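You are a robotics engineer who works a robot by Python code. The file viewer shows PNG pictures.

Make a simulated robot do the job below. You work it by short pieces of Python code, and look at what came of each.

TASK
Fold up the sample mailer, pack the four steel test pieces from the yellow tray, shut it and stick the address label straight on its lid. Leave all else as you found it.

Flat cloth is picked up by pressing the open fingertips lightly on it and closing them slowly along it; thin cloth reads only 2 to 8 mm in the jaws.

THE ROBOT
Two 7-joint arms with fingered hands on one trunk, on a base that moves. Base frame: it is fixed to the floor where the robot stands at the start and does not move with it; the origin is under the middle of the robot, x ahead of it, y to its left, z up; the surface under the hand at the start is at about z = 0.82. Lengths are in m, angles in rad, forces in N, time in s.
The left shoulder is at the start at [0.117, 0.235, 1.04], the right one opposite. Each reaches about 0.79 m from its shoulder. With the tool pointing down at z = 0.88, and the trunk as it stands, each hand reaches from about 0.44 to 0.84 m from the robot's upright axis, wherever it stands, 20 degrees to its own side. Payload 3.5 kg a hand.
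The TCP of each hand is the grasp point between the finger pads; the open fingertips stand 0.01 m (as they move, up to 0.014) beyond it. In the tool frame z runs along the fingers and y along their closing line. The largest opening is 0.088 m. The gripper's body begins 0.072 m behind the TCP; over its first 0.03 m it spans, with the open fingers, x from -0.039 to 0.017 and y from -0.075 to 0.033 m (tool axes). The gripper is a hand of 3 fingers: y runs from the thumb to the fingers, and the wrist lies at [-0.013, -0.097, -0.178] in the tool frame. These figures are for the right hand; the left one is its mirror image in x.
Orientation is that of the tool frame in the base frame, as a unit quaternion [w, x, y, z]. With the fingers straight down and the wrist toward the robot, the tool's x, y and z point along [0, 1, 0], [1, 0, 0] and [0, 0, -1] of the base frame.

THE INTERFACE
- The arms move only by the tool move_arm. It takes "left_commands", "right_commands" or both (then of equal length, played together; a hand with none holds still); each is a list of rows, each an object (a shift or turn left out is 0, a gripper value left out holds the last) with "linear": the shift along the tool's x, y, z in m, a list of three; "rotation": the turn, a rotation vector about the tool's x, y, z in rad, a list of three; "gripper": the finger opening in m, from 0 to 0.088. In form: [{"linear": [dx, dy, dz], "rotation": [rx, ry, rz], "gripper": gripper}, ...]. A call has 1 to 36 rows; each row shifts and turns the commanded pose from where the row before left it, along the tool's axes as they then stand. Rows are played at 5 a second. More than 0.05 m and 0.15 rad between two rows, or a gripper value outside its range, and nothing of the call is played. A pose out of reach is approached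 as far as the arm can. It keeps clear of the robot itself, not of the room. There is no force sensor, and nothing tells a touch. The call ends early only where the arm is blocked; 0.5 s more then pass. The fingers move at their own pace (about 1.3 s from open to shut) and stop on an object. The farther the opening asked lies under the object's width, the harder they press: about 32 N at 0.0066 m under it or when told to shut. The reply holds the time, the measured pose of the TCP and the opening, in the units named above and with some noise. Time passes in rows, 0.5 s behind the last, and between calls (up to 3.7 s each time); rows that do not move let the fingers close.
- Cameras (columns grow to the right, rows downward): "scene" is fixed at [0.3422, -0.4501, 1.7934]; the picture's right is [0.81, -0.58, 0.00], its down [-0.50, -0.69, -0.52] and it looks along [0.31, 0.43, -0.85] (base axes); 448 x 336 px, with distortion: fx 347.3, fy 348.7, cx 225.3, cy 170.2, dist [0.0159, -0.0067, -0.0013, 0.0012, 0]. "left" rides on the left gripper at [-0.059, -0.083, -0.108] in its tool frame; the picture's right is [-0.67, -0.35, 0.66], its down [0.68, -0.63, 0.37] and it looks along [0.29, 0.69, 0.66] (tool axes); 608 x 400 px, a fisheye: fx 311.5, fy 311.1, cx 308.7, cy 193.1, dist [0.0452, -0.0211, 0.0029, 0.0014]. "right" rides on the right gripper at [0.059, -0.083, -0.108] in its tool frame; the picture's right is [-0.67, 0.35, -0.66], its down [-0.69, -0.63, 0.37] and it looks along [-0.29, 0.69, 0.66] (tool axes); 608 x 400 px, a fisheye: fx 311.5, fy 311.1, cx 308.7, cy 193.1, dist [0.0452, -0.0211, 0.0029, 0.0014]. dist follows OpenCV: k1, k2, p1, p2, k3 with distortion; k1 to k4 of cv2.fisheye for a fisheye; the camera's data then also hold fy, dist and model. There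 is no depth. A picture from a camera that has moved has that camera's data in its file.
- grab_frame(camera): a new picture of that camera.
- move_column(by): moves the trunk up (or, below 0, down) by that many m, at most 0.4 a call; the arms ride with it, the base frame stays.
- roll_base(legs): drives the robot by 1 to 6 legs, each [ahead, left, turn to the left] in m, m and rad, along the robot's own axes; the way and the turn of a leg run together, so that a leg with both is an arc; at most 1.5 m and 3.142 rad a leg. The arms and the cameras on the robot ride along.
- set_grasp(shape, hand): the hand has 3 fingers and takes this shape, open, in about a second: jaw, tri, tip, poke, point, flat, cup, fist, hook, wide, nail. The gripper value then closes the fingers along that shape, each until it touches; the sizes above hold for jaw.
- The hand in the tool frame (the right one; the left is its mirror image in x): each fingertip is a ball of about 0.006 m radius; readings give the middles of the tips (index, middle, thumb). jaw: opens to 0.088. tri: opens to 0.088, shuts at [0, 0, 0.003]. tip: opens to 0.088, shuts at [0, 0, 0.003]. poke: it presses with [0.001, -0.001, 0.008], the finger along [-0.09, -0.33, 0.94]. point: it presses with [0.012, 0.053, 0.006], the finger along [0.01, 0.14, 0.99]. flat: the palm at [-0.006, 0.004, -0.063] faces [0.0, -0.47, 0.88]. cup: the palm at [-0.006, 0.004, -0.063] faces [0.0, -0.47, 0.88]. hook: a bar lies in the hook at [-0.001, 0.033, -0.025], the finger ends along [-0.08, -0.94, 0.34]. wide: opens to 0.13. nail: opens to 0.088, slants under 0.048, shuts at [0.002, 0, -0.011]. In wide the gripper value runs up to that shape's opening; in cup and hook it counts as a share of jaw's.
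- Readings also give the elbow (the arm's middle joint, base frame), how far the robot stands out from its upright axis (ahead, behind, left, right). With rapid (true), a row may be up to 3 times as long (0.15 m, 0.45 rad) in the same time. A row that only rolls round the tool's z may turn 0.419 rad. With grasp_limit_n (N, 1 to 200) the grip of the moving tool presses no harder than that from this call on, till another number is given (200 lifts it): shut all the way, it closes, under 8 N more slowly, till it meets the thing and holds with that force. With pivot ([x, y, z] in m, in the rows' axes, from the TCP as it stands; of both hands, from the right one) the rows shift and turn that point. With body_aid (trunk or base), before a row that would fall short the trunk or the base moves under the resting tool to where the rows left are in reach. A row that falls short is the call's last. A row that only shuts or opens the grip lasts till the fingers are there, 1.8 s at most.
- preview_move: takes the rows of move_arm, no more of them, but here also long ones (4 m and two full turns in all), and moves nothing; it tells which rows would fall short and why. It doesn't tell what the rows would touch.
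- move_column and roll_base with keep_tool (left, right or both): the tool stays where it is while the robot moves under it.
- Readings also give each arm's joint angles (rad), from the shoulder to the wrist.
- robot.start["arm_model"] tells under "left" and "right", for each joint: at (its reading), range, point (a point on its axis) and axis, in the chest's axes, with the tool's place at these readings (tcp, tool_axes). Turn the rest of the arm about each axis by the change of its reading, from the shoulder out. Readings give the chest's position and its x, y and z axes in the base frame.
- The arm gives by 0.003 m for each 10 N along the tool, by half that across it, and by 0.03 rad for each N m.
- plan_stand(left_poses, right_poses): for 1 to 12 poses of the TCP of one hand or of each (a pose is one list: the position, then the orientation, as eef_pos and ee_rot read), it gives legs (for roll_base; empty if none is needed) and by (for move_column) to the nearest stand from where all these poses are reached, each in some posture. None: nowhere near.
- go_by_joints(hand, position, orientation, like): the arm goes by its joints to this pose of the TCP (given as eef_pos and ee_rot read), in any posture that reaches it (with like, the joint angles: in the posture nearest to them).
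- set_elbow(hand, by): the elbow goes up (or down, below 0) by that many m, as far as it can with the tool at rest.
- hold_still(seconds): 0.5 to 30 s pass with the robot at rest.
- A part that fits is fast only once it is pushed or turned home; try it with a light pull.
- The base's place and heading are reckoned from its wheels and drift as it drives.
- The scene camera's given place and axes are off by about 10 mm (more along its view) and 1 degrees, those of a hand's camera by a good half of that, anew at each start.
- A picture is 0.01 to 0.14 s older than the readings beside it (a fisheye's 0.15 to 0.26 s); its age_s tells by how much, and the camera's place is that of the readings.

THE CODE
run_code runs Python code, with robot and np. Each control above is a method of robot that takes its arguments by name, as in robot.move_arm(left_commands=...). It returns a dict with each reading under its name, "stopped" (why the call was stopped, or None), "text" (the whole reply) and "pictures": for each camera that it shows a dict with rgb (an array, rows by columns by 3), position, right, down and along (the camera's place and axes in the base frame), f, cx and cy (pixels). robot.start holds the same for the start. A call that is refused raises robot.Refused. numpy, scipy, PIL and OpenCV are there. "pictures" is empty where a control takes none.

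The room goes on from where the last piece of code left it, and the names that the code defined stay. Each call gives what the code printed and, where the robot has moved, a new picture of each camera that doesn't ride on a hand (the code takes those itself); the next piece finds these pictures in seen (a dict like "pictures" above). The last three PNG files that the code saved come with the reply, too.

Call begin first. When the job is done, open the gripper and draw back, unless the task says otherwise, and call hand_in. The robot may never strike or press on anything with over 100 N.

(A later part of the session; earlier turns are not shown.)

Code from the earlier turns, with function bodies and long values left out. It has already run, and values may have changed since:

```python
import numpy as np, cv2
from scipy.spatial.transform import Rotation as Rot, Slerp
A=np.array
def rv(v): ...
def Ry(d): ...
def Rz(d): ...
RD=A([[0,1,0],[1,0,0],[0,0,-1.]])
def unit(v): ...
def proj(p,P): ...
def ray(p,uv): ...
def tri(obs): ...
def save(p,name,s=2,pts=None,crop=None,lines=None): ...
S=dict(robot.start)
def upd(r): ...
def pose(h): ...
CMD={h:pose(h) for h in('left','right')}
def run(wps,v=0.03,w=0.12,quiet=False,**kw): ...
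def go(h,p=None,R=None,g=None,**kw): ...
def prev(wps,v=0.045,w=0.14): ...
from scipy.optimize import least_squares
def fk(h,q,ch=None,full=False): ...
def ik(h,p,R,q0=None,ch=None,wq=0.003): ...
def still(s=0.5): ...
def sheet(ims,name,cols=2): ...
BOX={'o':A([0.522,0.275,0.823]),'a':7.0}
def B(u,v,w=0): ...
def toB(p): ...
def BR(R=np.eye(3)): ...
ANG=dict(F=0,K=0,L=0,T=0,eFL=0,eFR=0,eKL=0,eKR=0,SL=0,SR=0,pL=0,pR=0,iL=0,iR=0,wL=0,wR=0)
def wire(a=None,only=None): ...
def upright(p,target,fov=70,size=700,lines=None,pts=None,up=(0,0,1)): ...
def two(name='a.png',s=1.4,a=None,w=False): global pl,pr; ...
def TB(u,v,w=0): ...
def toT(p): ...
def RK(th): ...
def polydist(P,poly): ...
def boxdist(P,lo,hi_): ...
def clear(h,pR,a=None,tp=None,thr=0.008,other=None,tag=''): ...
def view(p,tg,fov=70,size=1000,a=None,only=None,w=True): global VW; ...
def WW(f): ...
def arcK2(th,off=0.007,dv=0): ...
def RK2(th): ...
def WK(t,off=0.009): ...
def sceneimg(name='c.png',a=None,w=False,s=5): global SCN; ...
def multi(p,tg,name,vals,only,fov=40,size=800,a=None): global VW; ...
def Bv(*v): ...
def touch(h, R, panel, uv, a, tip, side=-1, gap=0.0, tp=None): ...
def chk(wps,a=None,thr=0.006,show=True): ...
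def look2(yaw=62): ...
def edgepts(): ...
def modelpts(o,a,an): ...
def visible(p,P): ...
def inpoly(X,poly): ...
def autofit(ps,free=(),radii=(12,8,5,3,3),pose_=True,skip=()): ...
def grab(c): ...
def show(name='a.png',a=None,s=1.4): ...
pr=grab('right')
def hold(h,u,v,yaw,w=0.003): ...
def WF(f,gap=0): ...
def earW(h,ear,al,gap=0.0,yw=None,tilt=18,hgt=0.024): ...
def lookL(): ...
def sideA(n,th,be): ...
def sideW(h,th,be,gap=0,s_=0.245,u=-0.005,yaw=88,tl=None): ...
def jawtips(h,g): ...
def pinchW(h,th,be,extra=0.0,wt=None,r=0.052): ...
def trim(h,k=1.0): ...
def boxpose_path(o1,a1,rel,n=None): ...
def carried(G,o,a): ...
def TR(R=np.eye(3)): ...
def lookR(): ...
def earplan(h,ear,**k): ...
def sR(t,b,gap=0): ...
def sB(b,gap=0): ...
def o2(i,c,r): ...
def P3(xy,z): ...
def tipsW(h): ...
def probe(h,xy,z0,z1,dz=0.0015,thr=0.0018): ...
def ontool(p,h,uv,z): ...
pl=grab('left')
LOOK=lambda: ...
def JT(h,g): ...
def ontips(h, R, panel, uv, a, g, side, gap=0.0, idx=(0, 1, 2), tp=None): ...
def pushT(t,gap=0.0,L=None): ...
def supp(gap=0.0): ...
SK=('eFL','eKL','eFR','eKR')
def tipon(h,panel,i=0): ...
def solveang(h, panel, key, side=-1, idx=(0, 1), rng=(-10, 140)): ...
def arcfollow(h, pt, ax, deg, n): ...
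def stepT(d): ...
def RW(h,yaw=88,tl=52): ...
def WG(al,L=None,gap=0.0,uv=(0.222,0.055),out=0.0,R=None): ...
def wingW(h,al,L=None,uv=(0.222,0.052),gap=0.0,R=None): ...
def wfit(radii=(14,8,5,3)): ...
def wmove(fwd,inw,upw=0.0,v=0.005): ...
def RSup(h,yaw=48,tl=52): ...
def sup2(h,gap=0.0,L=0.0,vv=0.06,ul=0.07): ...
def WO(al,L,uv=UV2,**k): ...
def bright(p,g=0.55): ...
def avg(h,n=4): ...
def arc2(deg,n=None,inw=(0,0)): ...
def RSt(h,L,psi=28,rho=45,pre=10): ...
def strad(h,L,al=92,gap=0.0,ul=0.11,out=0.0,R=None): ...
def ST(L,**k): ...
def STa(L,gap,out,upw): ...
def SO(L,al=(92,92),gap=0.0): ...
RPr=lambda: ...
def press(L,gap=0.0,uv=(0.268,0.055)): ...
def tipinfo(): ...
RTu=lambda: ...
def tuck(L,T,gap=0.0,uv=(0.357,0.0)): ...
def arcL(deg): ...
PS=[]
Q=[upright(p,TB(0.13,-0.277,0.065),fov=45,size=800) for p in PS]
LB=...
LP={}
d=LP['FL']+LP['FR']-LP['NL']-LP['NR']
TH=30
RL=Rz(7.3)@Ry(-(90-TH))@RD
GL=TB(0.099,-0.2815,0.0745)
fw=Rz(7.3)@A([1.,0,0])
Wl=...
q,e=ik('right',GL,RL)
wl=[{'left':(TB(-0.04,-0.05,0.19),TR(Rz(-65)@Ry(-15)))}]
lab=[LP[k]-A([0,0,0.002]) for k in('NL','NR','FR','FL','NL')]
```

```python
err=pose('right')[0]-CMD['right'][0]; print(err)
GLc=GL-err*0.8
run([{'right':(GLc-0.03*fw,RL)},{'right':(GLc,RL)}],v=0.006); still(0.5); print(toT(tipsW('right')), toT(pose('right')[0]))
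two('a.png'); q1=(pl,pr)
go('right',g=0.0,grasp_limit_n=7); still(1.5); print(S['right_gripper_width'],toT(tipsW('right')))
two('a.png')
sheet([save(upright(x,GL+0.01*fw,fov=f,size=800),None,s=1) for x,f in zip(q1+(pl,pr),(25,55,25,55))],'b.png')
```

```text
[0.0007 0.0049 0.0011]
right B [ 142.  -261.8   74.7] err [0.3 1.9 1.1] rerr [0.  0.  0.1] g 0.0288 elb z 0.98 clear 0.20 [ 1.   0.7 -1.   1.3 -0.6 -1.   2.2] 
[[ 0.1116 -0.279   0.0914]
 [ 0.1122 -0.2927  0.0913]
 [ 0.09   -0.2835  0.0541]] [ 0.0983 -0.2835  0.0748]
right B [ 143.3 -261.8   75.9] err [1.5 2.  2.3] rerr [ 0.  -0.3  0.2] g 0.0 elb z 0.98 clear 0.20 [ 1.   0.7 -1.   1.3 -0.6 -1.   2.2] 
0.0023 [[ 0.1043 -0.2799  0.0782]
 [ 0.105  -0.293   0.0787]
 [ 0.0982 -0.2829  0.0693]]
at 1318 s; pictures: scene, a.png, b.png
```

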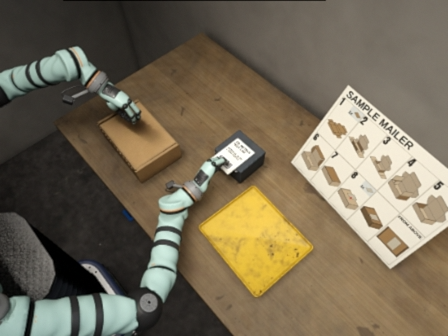

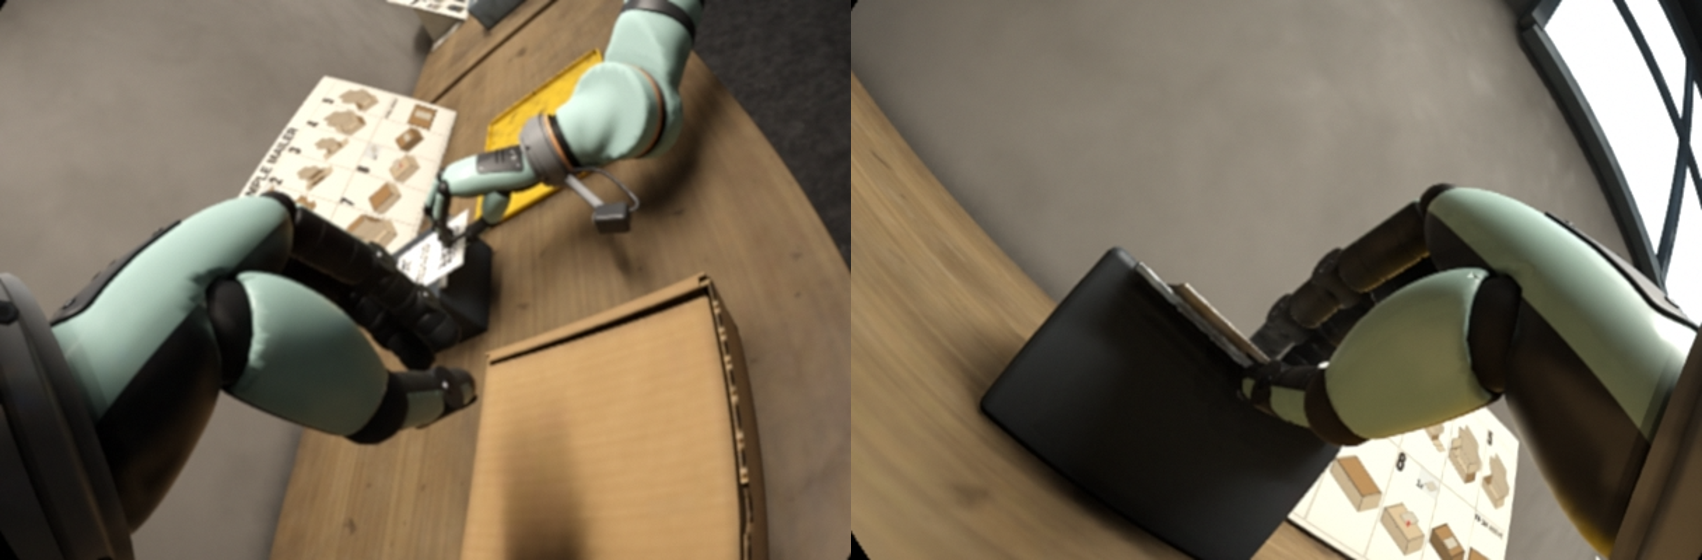

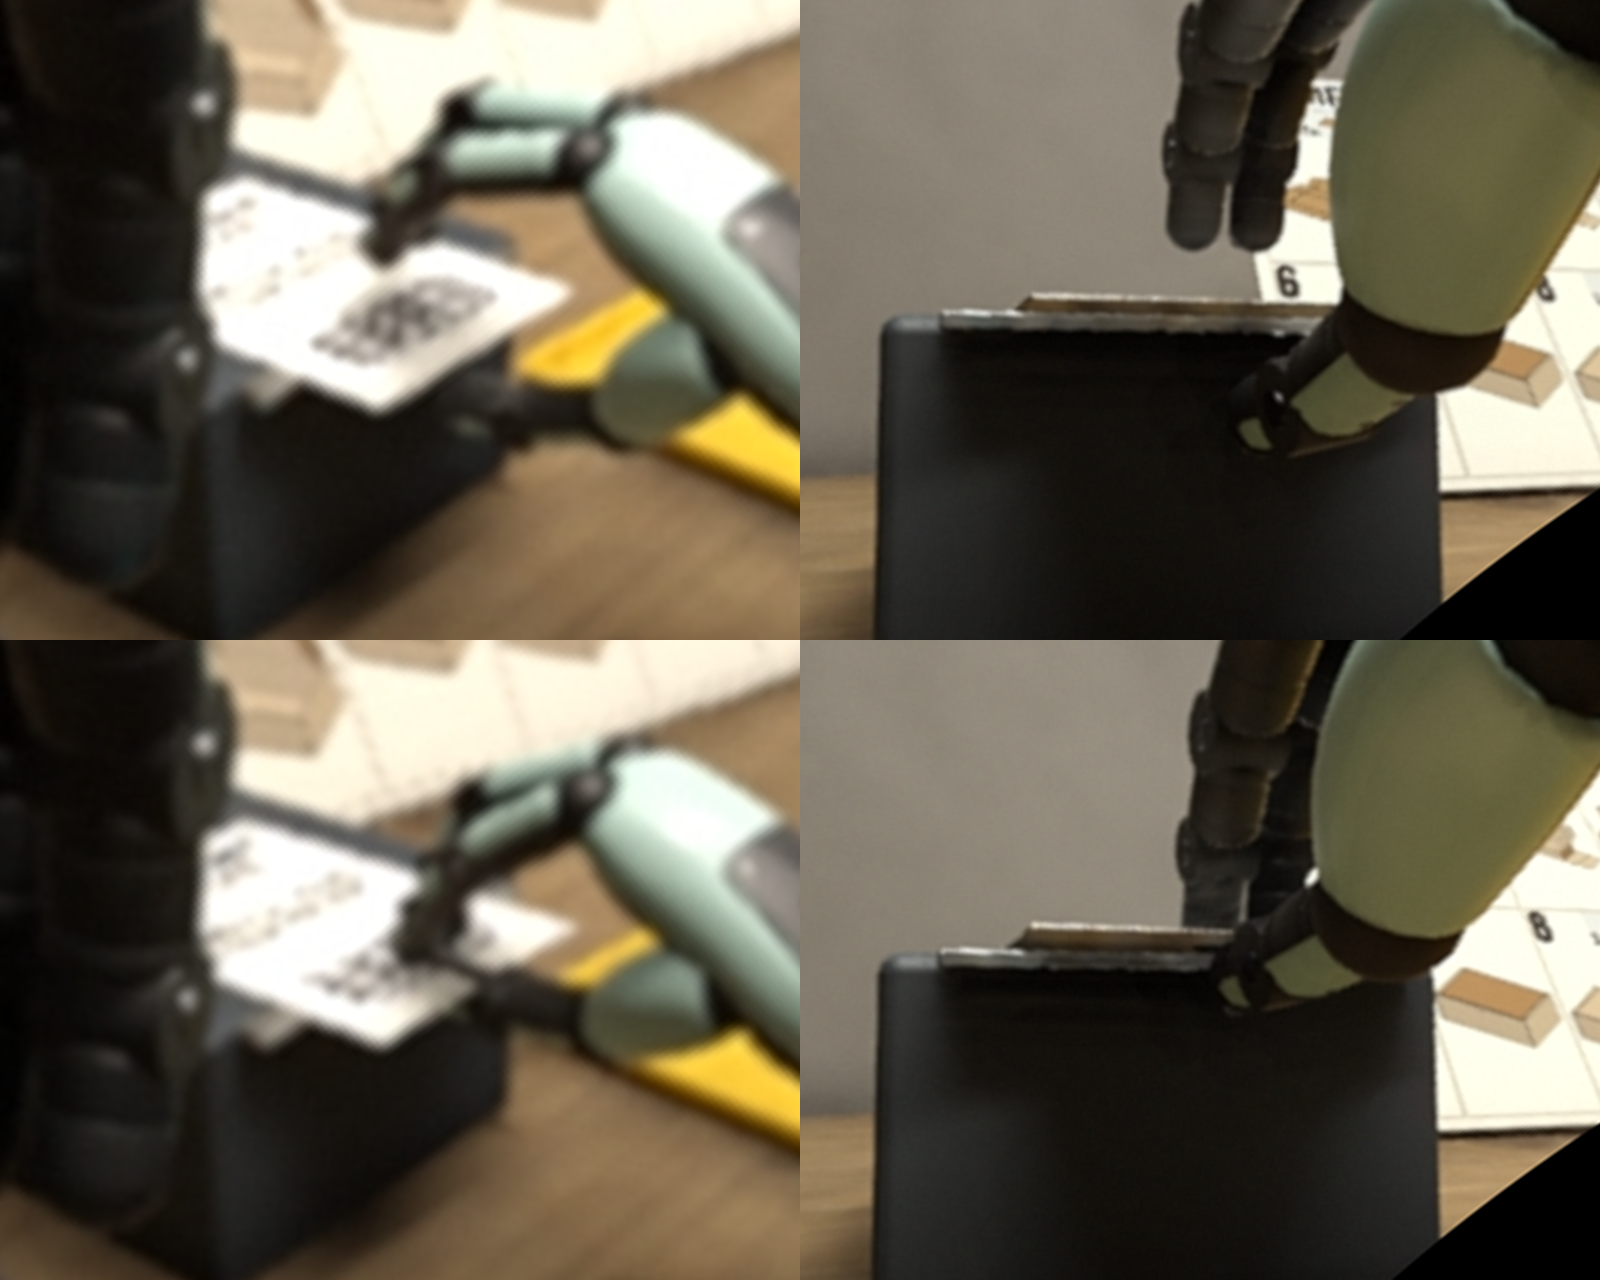

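```python
c=CMD['right'][0].copy()
run([{'right':(c+A([0,0,0.007])-0.001*fw,RL)},{'right':(c+A([0,0,0.016])-0.004*fw,RL)}],v=0.003); still(0.6); print(S['right_gripper_width'],np.round(A(S['right_fingertips']),4).tolist())
two('a.png')
sheet([save(upright(x,GL+0.02*fw+A([0,0,0.01]),fov=f,size=800),None,s=1) for x,f in zip((pl,pr),(28,60))],'b.png')
```

```text
right B [ 139.2 -262.8   92. ] err [1.4 1.2 2.4] rerr [-0.1  0.1  0.3] g 0.0016 elb z 0.99 clear 0.21 [ 1.   0.7 -1.   1.4 -0.6 -1.   2.2] 
0.0016 [[0.0054, 0.0043, 0.0032], [-0.0097, 0.0053, 0.0035], [0.0001, -0.0049, 0.0014]]
at 1321 s; pictures: scene, a.png, b.png
```

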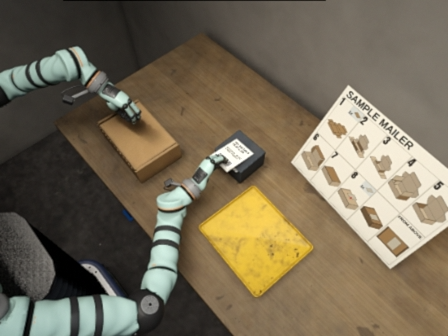

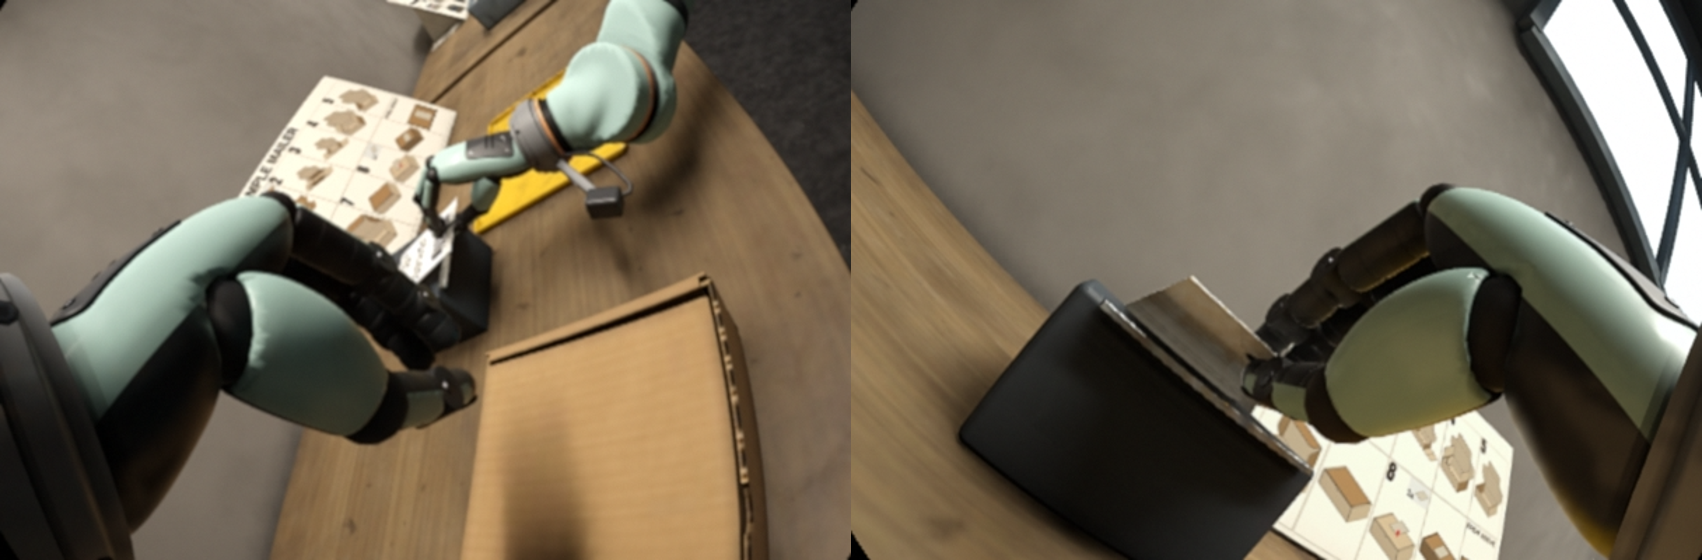

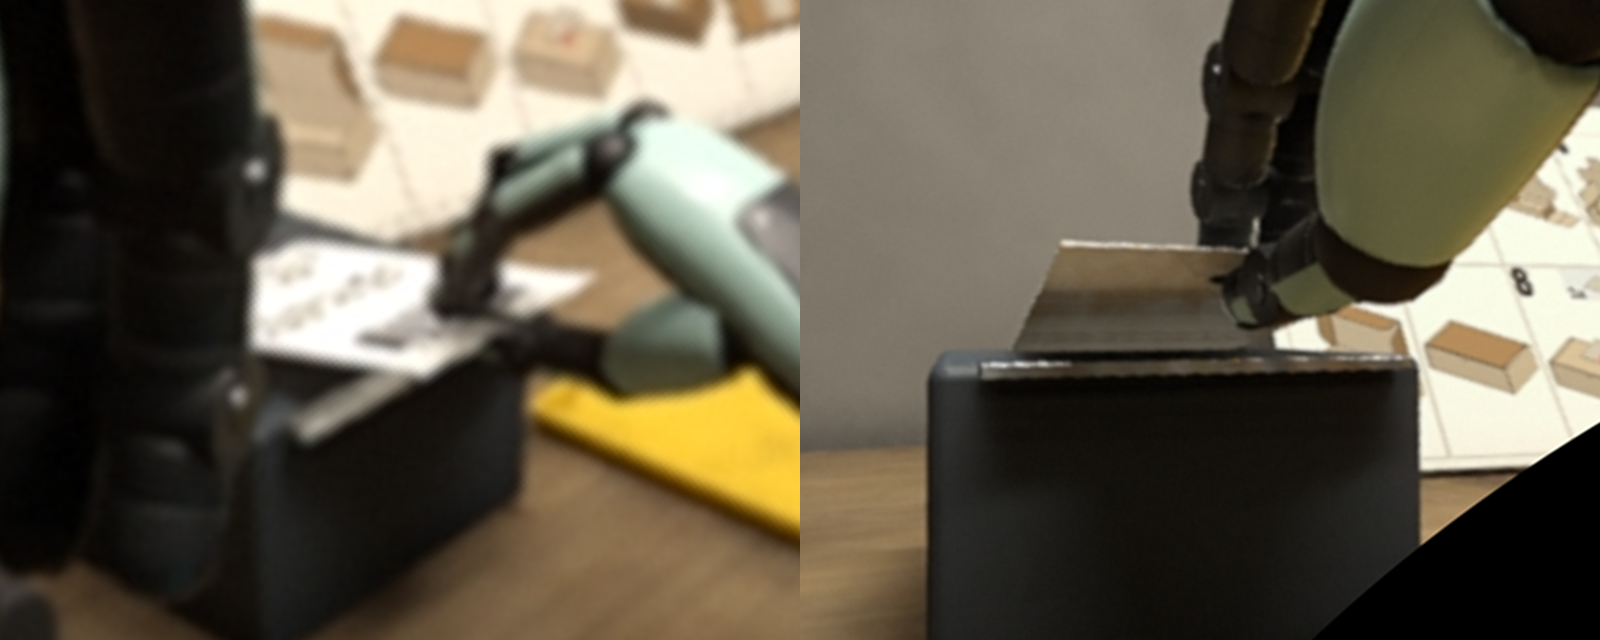

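```python
c=CMD['right'][0].copy()
run([{'right':(c+A([0,0,0.03])+0.003*fw,RL)},{'right':(c+A([0,0,0.07])+0.003*fw,RL)}],v=0.005); still(0.8); print(S['right_gripper_width'],np.round(A(S['right_fingertips']),4).tolist())
two('a.png'); tg=pose('right')[0]+0.035*fw-A([0,0,0.02])
sheet([save(upright(x,tg,fov=f,size=800),None,s=1) for x,f in zip((pl,pr),(32,70))],'b.png')
```

```text
right B [ 142.1 -262.1  160.8] err [1.4 1.7 1.2] rerr [-0.   0.1  0.1] g 0.0 elb z 1.02 clear 0.23 [ 1.1  0.8 -1.   1.5 -0.3 -1.   2. ] 
0.0 [[0.0049, 0.0028, 0.0025], [-0.0088, 0.0027, 0.0029], [0.0001, -0.0049, 0.0014]]
at 1326 s; pictures: scene, a.png, b.png
```

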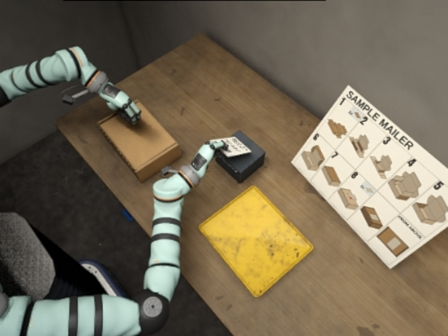

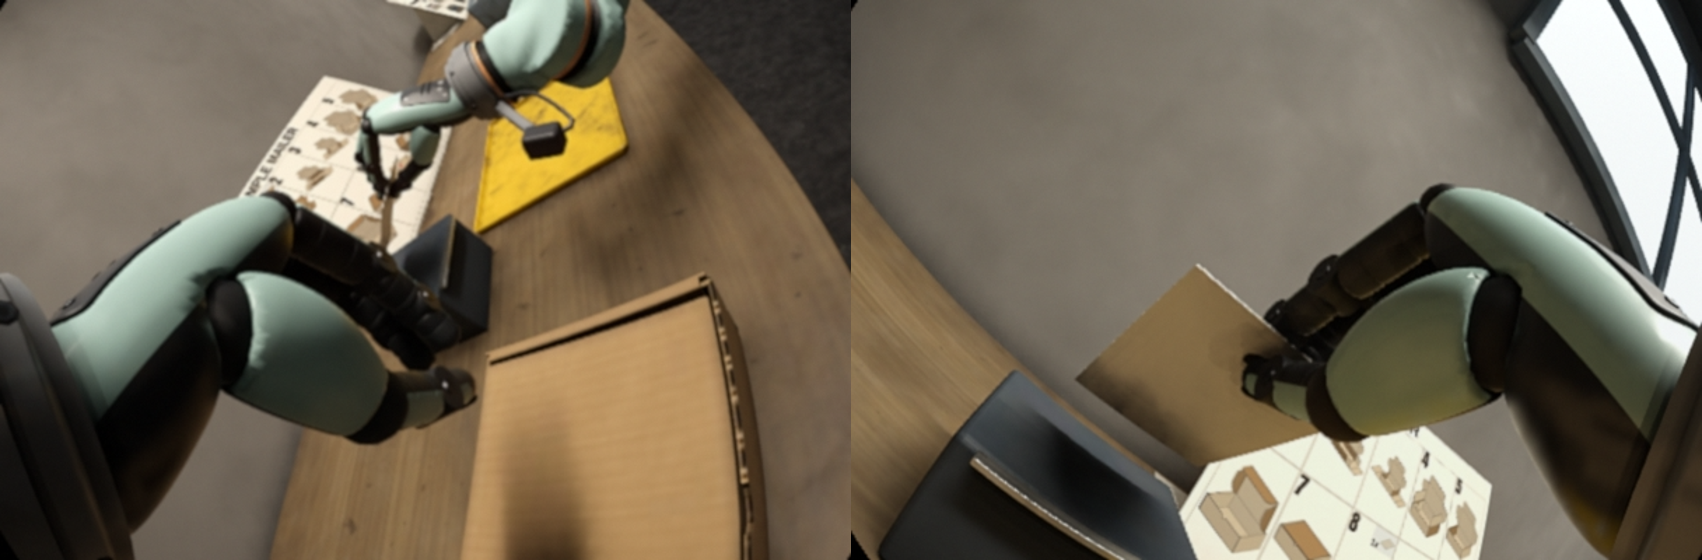

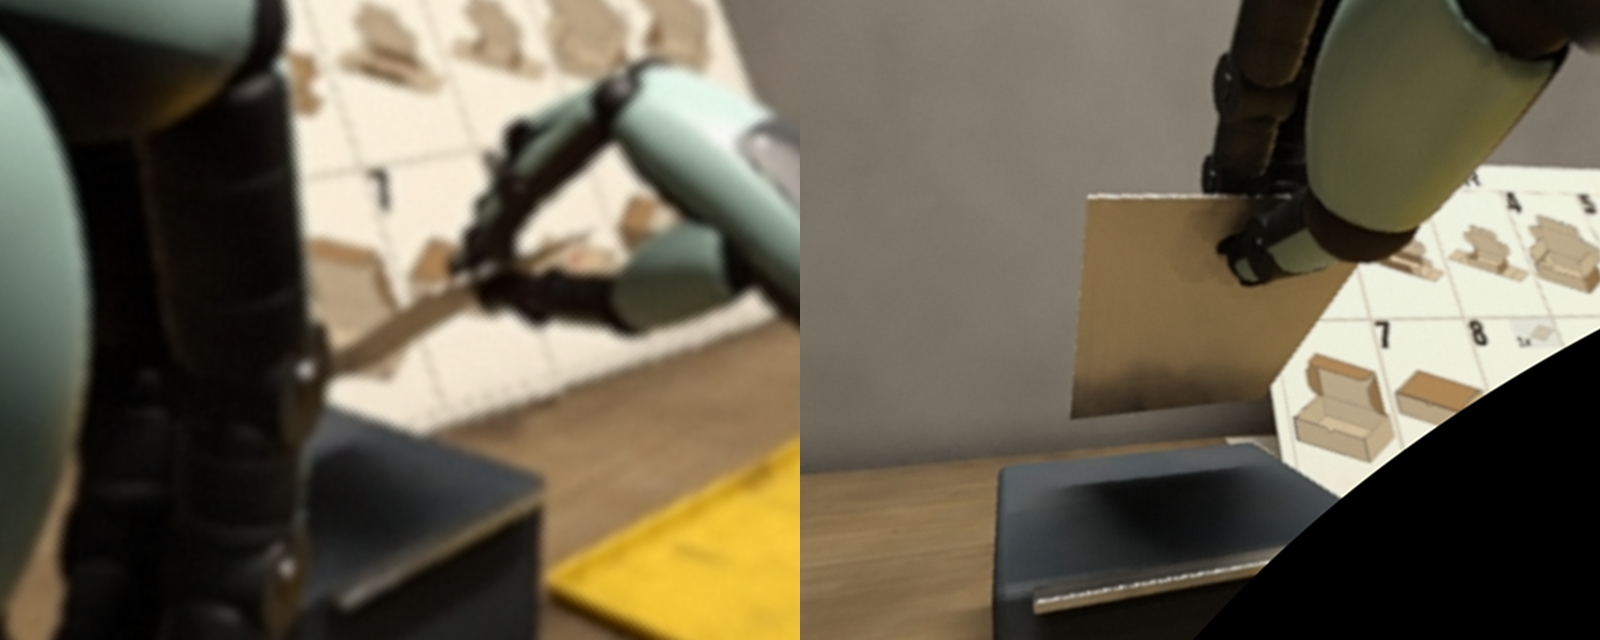

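```python
LW,LL=0.076,0.113
def labcorners(x):  # x: centre, rotvec ; order NL,NR,FR,FL
    return x[:3]+A([[-1,1,0],[-1,-1,0],[1,-1,0],[1,1,0]])*[LL/2,LW/2,0]@rv(x[3:]).T
def labfit(pts,lines,x0,pinch=None):
    def f(x):
        C=labcorners(x); r=[]
        for p,i,uv in pts: r+=list(proj(p,C[i])-A(uv))
        for p,i,j,uv in lines:
            n=unit(np.cross(C[i]-p['position'],C[j]-p['position'])); r.append(p['f']*(n@ray(p,uv)))
        if pinch is not None: r.append(700*((pinch-x[:3])@rv(x[3:])[:,2]))
        return A(r)
    s=least_squares(f,x0); print('res',np.round(s.fun,1)); return s.x
def labinfo(x):
    C=labcorners(x); Cb=toB(C); print('corners (box mm)\n',np.round(Cb*1000,1))
    Rb=Rz(-BOX['a'])@rv(x[3:]); e=Rot.from_matrix(Rb).as_euler('ZYX',degrees=True); print('yaw,pitch,roll in box',np.round(e,1),'centre',np.round(toB(x[:3])*1000,1)); return e
P0,R0=pose('right')
x0=np.r_[P0+R0@A([0,0,0.04]),Rot.from_matrix(Rz(7.3)@Ry(35)).as_rotvec()]
R_=lambda x,y:((x-851)/1.4,y/1.4)
xl=labfit([(pr,0,R_(1198,264)),(pr,3,R_(1076,379))],[(pr,3,2,R_(1195,461)),(pr,1,2,R_(1322,433)),(pr,1,2,R_(1215,463)),(pr,0,1,R_(1270,326))],x0,pinch=P0+R0@A([0,-0.001,0.002])); labinfo(xl)
Rlt=R0.T@rv(xl[3:]); plt_=R0.T@(xl[:3]-P0); print('in tool',plt_,Rlt)
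wl=[{'left':(B(0.0,0.2,0.17),BR(Rz(-75)@Ry(-25)))}]
RLb=BR(Ry(-(90-TH)))
Wc=[{'right':(TB(0.02,-0.25,0.18),RL)},{'right':(B(-0.03,-0.1,0.18),RLb)},{'right':(B(-0.03,0.0,0.17),RLb)}]
r=prev(wl); r2=prev(Wc+[{'right':(B(-0.043,0,0.095),RLb)}])
```

```text
res [-0.1  0.3  0.3 -0.1 -0.5 -0.2 -0.3  0.3  0.5]
corners (box mm)
 [[ 123.3 -222.7  169.2]
 [ 125.9 -298.5  173.2]
 [ 218.3 -298.8  108.1]
 [ 215.6 -223.   104.1]]
yaw,pitch,roll in box [-0.2 35.2 -3.7] centre [ 170.8 -260.8  138.7]
in tool [-0.0004 -0.0049  0.0359] [[-0.054   0.9981  0.0288]
 [-0.0925 -0.0337  0.9951]
 [ 0.9942  0.0511  0.0942]]
6 rows: every row is in reach
left fingertips at the last pose, as now bent (base frame): [[0.479, 0.446, 0.993], [0.493, 0.451, 0.993], [0.478, 0.466, 0.985]]
11 rows: every row is in reach
right fingertips at the last pose, as now bent (base frame): [[0.456, 0.261, 0.92], [0.457, 0.247, 0.92], [0.451, 0.255, 0.914]]
at 1326 s; pictures: scene
```

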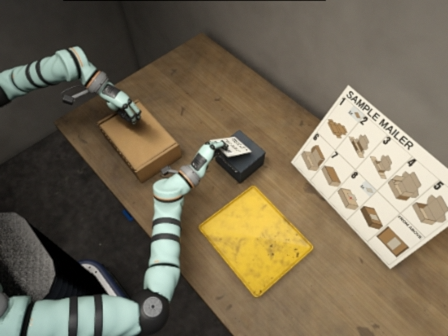

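```python
run(wl,v=0.025)
RLb=BR(Rz(3.2)@Ry(-(90-TH)))
Wc=[{'right':(TB(0.02,-0.25,0.185),RL)},{'right':(B(-0.03,-0.1,0.185),RLb)},{'right':(B(-0.03,0.0,0.175),RLb)}]
for wp in Wc:
    run([wp],v=0.014,w=0.06); print('   elbow',toT(S['right_elbow']))
still(0.6); two('a.png'); P0,R0=pose('right')
xl=np.r_[P0+R0@plt_,Rot.from_matrix(R0@Rlt).as_rotvec()]; C=labcorners(xl)
ANG.update(L=90.5,K=90.5); autofit([pl,pr],(),radii=(8,5,3),skip=SK+('T','wL','wR','iL','iR'))
ln=wire(only=['L','F','SL','SR'])[:4]+[list(C)+[C[0]]]
sheet([save(pl,None,s=1.4,lines=ln),save(pr,None,s=1.4,lines=ln)],'b.png'); labinfo(xl)
```

```text
left B [ -0.8 201.  168.4] err [-0.8  1.  -1.6] rerr [-0.3 -0.3 -0.1] g 0.0088 elb z 1.05 clear 0.26 [ 1.   0.9 -0.3  1.   2.6 -1.8 -0.7] 
right B [  62.4 -229.8  185.7] err [0.4 3.  0.7] rerr [-0.  -0.1  0.4] g 0.0 elb z 1.00 clear 0.22 [ 1.   0.8 -0.9  1.9 -0.2 -1.3  1.9] 
   elbow [-0.3325 -0.5097  0.1794]
right B [-30.5 -98.  187.3] err [-0.5  2.   2.3] rerr [-0.  -0.1  0.4] g 0.0 elb z 0.94 clear 0.17 [ 1.   0.4 -1.   2.  -0.2 -1.7  1.8] 
   elbow [-0.3213 -0.3973  0.1196]
right B [-31.7   2.1 177.7] err [-1.7  2.1  2.7] rerr [-0.1  0.  -0. ] g 0.0 elb z 0.95 clear 0.17 [ 1.1  0.1 -1.1  1.7 -0.3 -1.8  1.8] 
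   elbow [-0.3049 -0.3019  0.1248]
n [350, 86] med res 0.52 table [-0.027  -0.0086] -3.0 {}
corners (box mm)
 [[-52.   35.7 185.9]
 [-49.8 -40.2 190.2]
 [ 42.4 -41.1 124.9]
 [ 40.2  34.7 120.6]]
yaw,pitch,roll in box [-0.6 35.3 -3.9] centre [ -4.8  -2.7 155.4]
at 1337 s; pictures: scene, a.png, b.png
```

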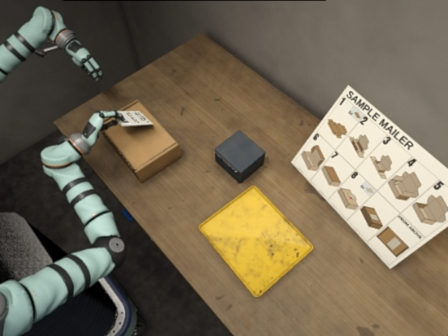

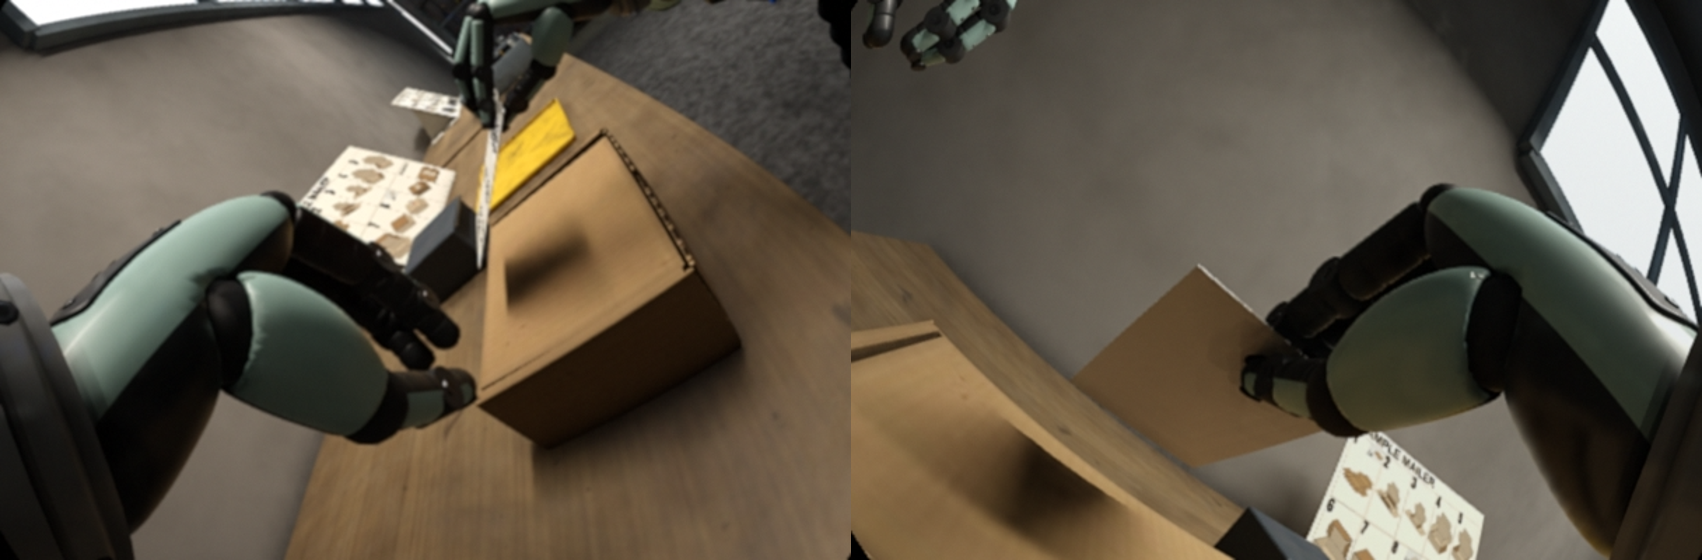

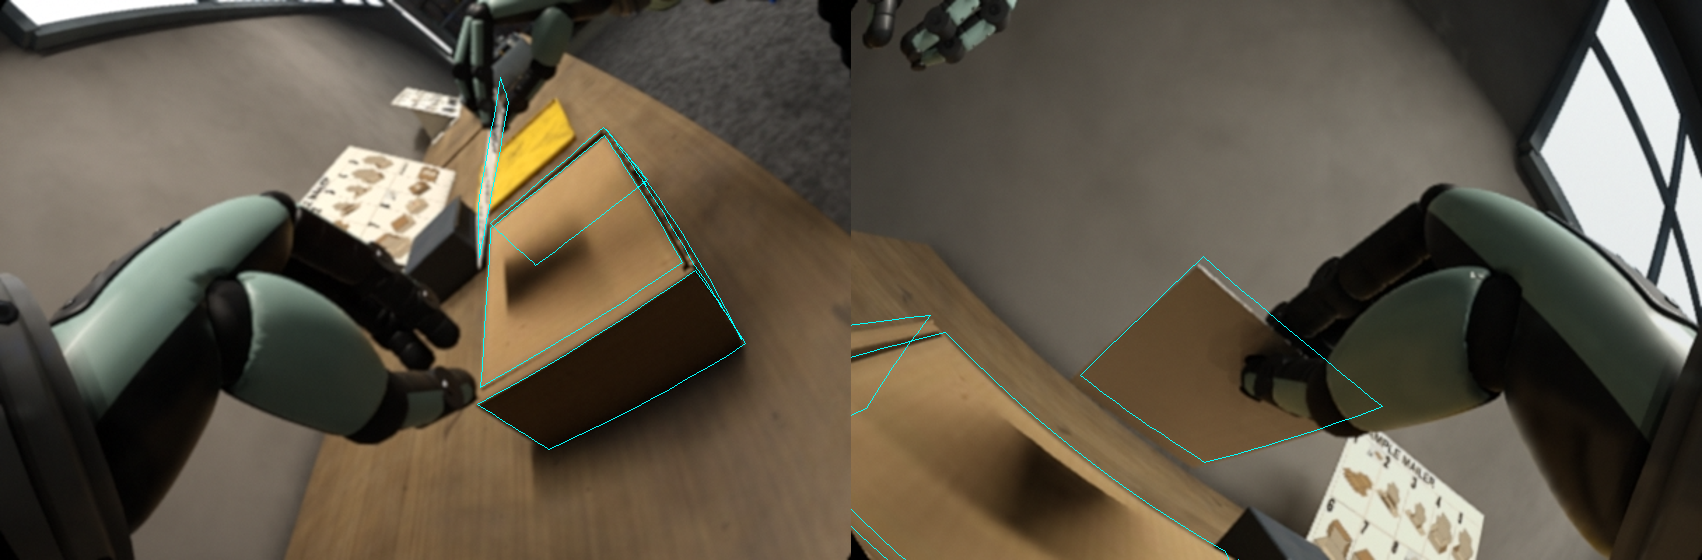

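```python
L_=lambda x,y:(x/1.4,y/1.4)
P0,R0=pr['hands']['right'][:2]
xl=labfit([(pr,0,R_(1199,265)),(pr,3,R_(1072,382)),(pr,2,R_(1201,466))],[(pr,1,2,R_(1316,433)),(pr,0,1,R_(1270,327))],xl,pinch=P0+R0@A([0,-0.001,0.002])); labinfo(xl)
Rlt=R0.T@rv(xl[3:]); plt_=R0.T@(xl[:3]-P0); print('in tool',plt_,Rot.from_matrix(Rlt).as_rotvec())
def handfor(pitch,hgt,uf=0.0575,v0=0.0,yaw=0.0):
    Rl=Rz(BOX['a']+yaw)@Ry(pitch); ctr=B(uf,v0,0.0775+hgt)-Rl@A([LL/2,0,0]); Rh=Rl@Rlt.T
    return ctr-Rh@plt_,Rh
e=labinfo(xl); PIT=e[1]
tgt=handfor(PIT,0.012); print(toB(tgt[0]))
err=pose('right')[0]-CMD['right'][0]; print(err)
wl=[{'left':(B(0.05,0.13,0.17),BR(Ry(-18)@Rz(-88)),0.04)}]
if 'every row' in prev(wl)['text']: run(wl,v=0.02)
run([{'right':(tgt[0]-err,tgt[1])}],v=0.008,w=0.03); still(0.8); two('a.png')
P0,R0=pose('right'); xl=np.r_[P0+R0@plt_,Rot.from_matrix(R0@Rlt).as_rotvec()]; C=labcorners(xl); labinfo(xl)
def overl(name='b.png'):
    C=labcorners(xl); ln=wire(only=['L','F','SL','SR'])[:4]+[list(C)+[C[0]]]
    sheet([save(pl,None,s=1.4,lines=ln),save(pr,None,s=1.4,lines=ln)],name)
overl()
```

```text
res [-0.4  0.7  1.1 -0.  -1.1  0.3 -0.6  1.   1.6]
corners (box mm)
 [[-51.8  34.9 183.2]
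 [-48.  -40.8 188.3]
 [ 43.1 -40.7 121.4]
 [ 39.2  35.  116.3]]
yaw,pitch,roll in box [ 0.1 36.3 -4.8] centre [ -4.4  -2.9 152.3]
in tool [-0.0006 -0.0074  0.0378] [-1.1445 -1.1311 -1.328 ]
corners (box mm)
 [[-51.8  34.9 183.2]
 [-48.  -40.8 188.3]
 [ 43.1 -40.7 121.4]
 [ 39.2  35.  116.3]]
yaw,pitch,roll in box [ 0.1 36.3 -4.8] centre [ -4.4  -2.9 152.3]
[-0.0171 -0.0012  0.1482]
[-0.0017  0.0015  0.0026]
4 rows: every row is in reach
left fingertips at the last pose, as now bent (base frame): [[0.534, 0.387, 0.987], [0.547, 0.388, 0.992], [0.536, 0.408, 0.99]]
left B [ 50.7 131.6 168.5] err [ 0.7  1.6 -1.5] rerr [-0.1 -0.1  0.1] g 0.0387 elb z 1.08 clear 0.27 [ 1.2  0.8 -0.5  1.1  2.1 -1.7 -0.8] 
right B [-16.1  -0.3 146.9] err [-0.6  2.6  1.3] rerr [ 0.1 -0.1  0.2] g 0.0 elb z 0.94 clear 0.17 [ 1.   0.1 -1.1  1.5 -0.3 -1.7  2. ] 
corners (box mm)
 [[-32.8  38.6 155.2]
 [-32.5 -37.4 155.1]
 [ 58.7 -36.9  88.4]
 [ 58.4  39.1  88.6]]
yaw,pitch,roll in box [ 0.3 36.2  0.1] centre [ 12.9   0.9 121.8]
at 1341 s; pictures: scene, a.png, b.png
```

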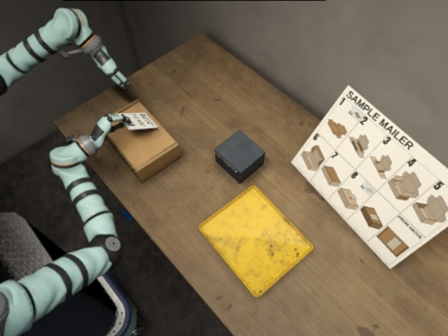

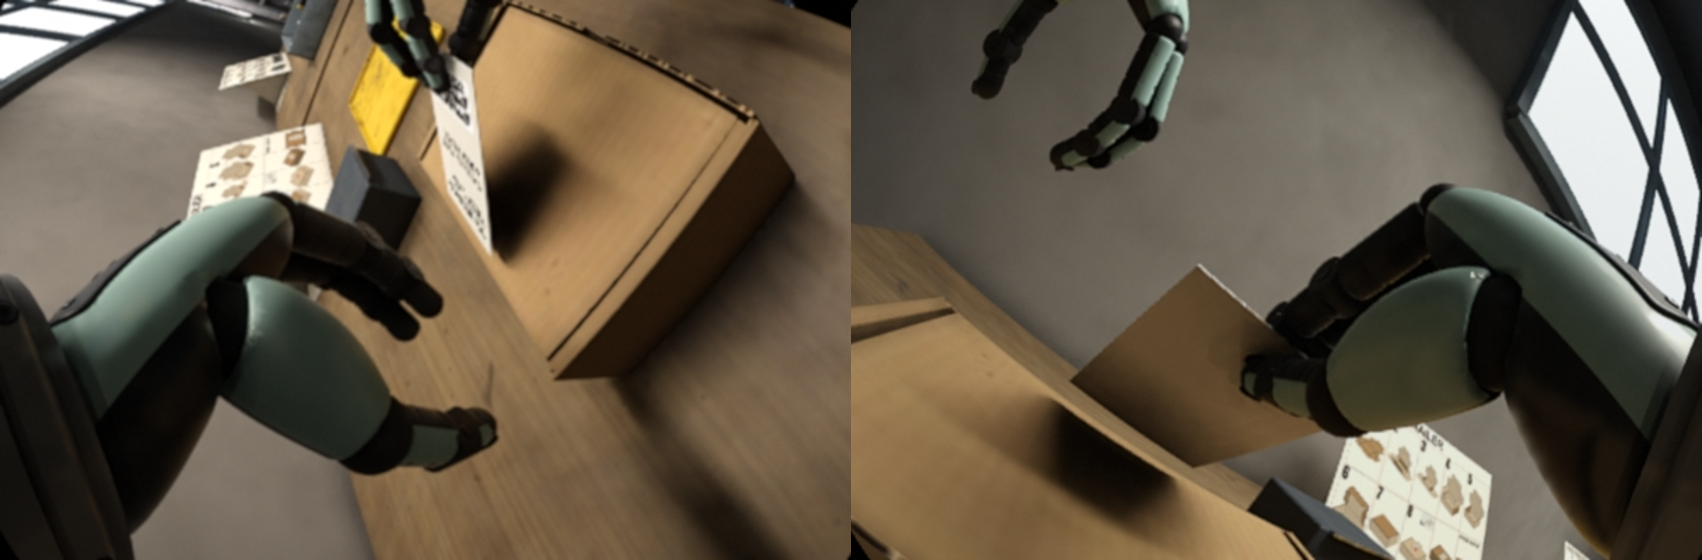

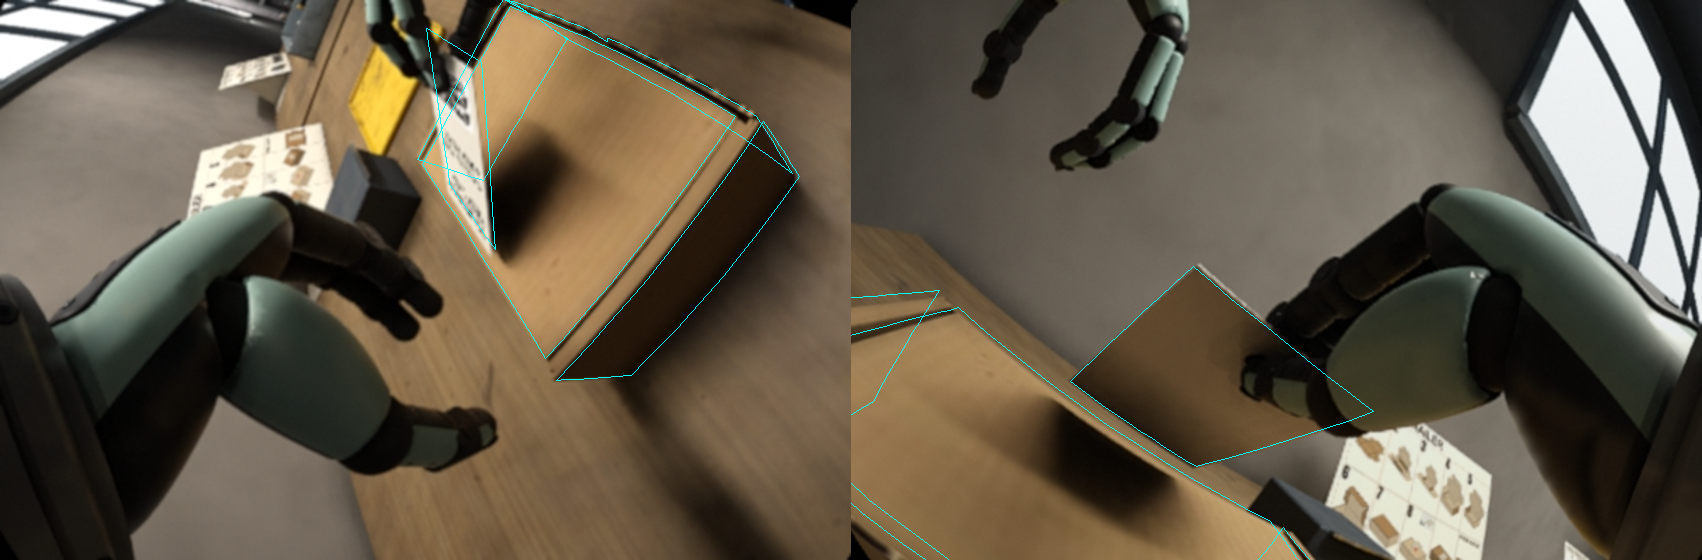

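```python
ql=upright(avg('left'),B(0.045,0.0,0.09),fov=62,size=900); qr=upright(bright(avg('right'),0.7),B(0.07,0.0,0.09),fov=62,size=900)
sheet([save(ql,None,s=1),save(qr,None,s=1)],'a.png')
```

```text
at 1341 s; pictures: a.png
```

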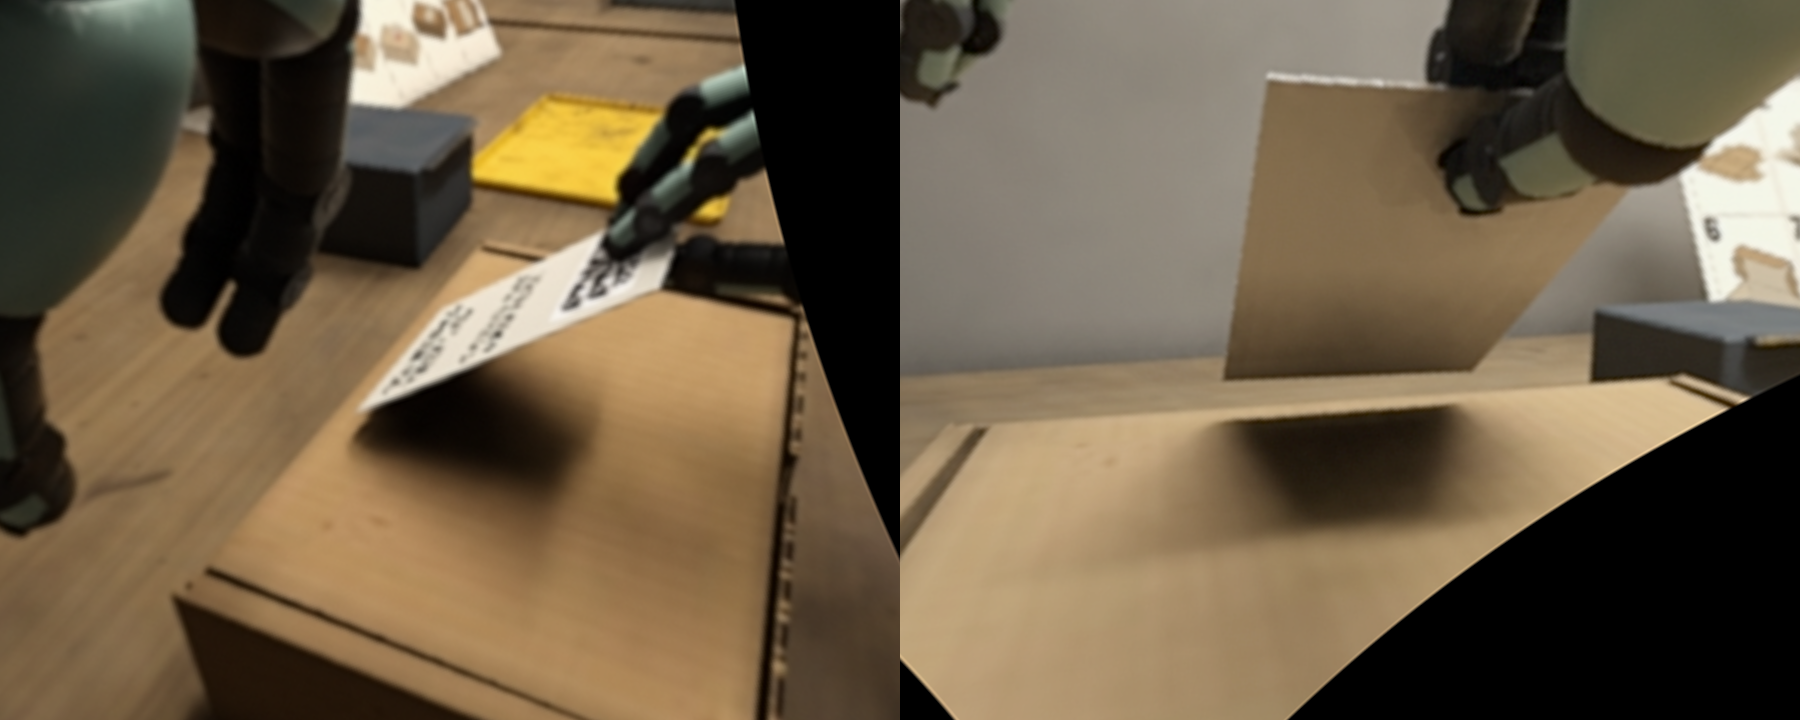

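```python
def ldir(a,b):
    n=[np.cross(ray(q,u0),ray(q,u1)) for q,u0,u1 in(a,b)]; d=unit(np.cross(*n)); d=Rz(-BOX['a'])@d; d=d*np.sign(d[1])
    return np.round([np.degrees(np.arctan2(-d[0],d[1])),np.degrees(np.arcsin(d[2]))],1)
print('label far edge yaw,roll',ldir((ql,(359,410),(440,307)),(qr,(325,380),(574,371))))
print('lid back edge yaw,roll',ldir((ql,(210,566),(478,252)),(qr,(92,425),(765,381))))
xl=labfit([(qr,0,(369,74)),(qr,3,(325,380)),(qr,2,(574,371)),(ql,3,(359,410)),(ql,2,(440,307)),(ql,0,(663,288))],[(qr,1,2,(722,198)),(qr,0,1,(620,92)),(ql,1,2,(600,232))],xl); labinfo(xl)
for a,b in(((210,568),(92,425)),((478,252),(765,381))): X,e=tri([(ql,a),(qr,b)]); print('lid corner',toB(X),e)
```

```text
label far edge yaw,roll [2.2 1.7]
lid back edge yaw,roll [-0.1 -0.1]
res [ 2.8  1.9  0.  -4.1 -2.5 -2.5  2.3  1.9  7.2  2.6 -3.  -0.6 -4.4 -0.7  2.7]
corners (box mm)
 [[-28.6  36.6 157.3]
 [-28.2 -39.4 155.2]
 [ 62.  -37.   87.1]
 [ 61.5  39.   89.1]]
yaw,pitch,roll in box [ 1.5 37.1  1.9] centre [ 16.7  -0.2 122.2]
lid corner [0.0773 0.1051 0.0746] [0.2, 0.2]
lid corner [ 0.0791 -0.119   0.0731] [2.7, 3.9]
at 1341 s; pictures: none, as the robot has not moved
```

```python
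P0,R0=pose('right'); Rlt=R0.T@rv(xl[3:]); plt_=R0.T@(xl[:3]-P0); PIT=37.1
err=P0-CMD['right'][0]; Rerr=R0@CMD['right'][1].T
tgt=handfor(PIT,0.002,uf=0.058,yaw=-0.2)
run([{'right':(tgt[0]-err,Rerr.T@tgt[1])}],v=0.003,w=0.015); still(0.8)
P0,R0=pose('right'); xl=np.r_[P0+R0@plt_,Rot.from_matrix(R0@Rlt).as_rotvec()]; labinfo(xl)
ql=upright(avg('left'),B(0.045,0.0,0.09),fov=62,size=900); qr=upright(bright(avg('right'),0.7),B(0.07,0.0,0.09),fov=62,size=900)
sheet([save(ql,None,s=1),save(qr,None,s=1)],'a.png')
```

```text
right B [-19.9   1.5 138.6] err [-0.6  3.1  1.6] rerr [ 0.2 -0.1  0.3] g 0.0 elb z 0.94 clear 0.17 [ 1.   0.1 -1.1  1.5 -0.3 -1.7  2. ] 
corners (box mm)
 [[-31.9  39.2 147.9]
 [-32.2 -36.8 148. ]
 [ 57.9 -37.2  79.7]
 [ 58.2  38.8  79.7]]
yaw,pitch,roll in box [-0.2 37.2 -0. ] centre [ 13.    1.  113.8]
at 1343 s; pictures: scene, a.png
```

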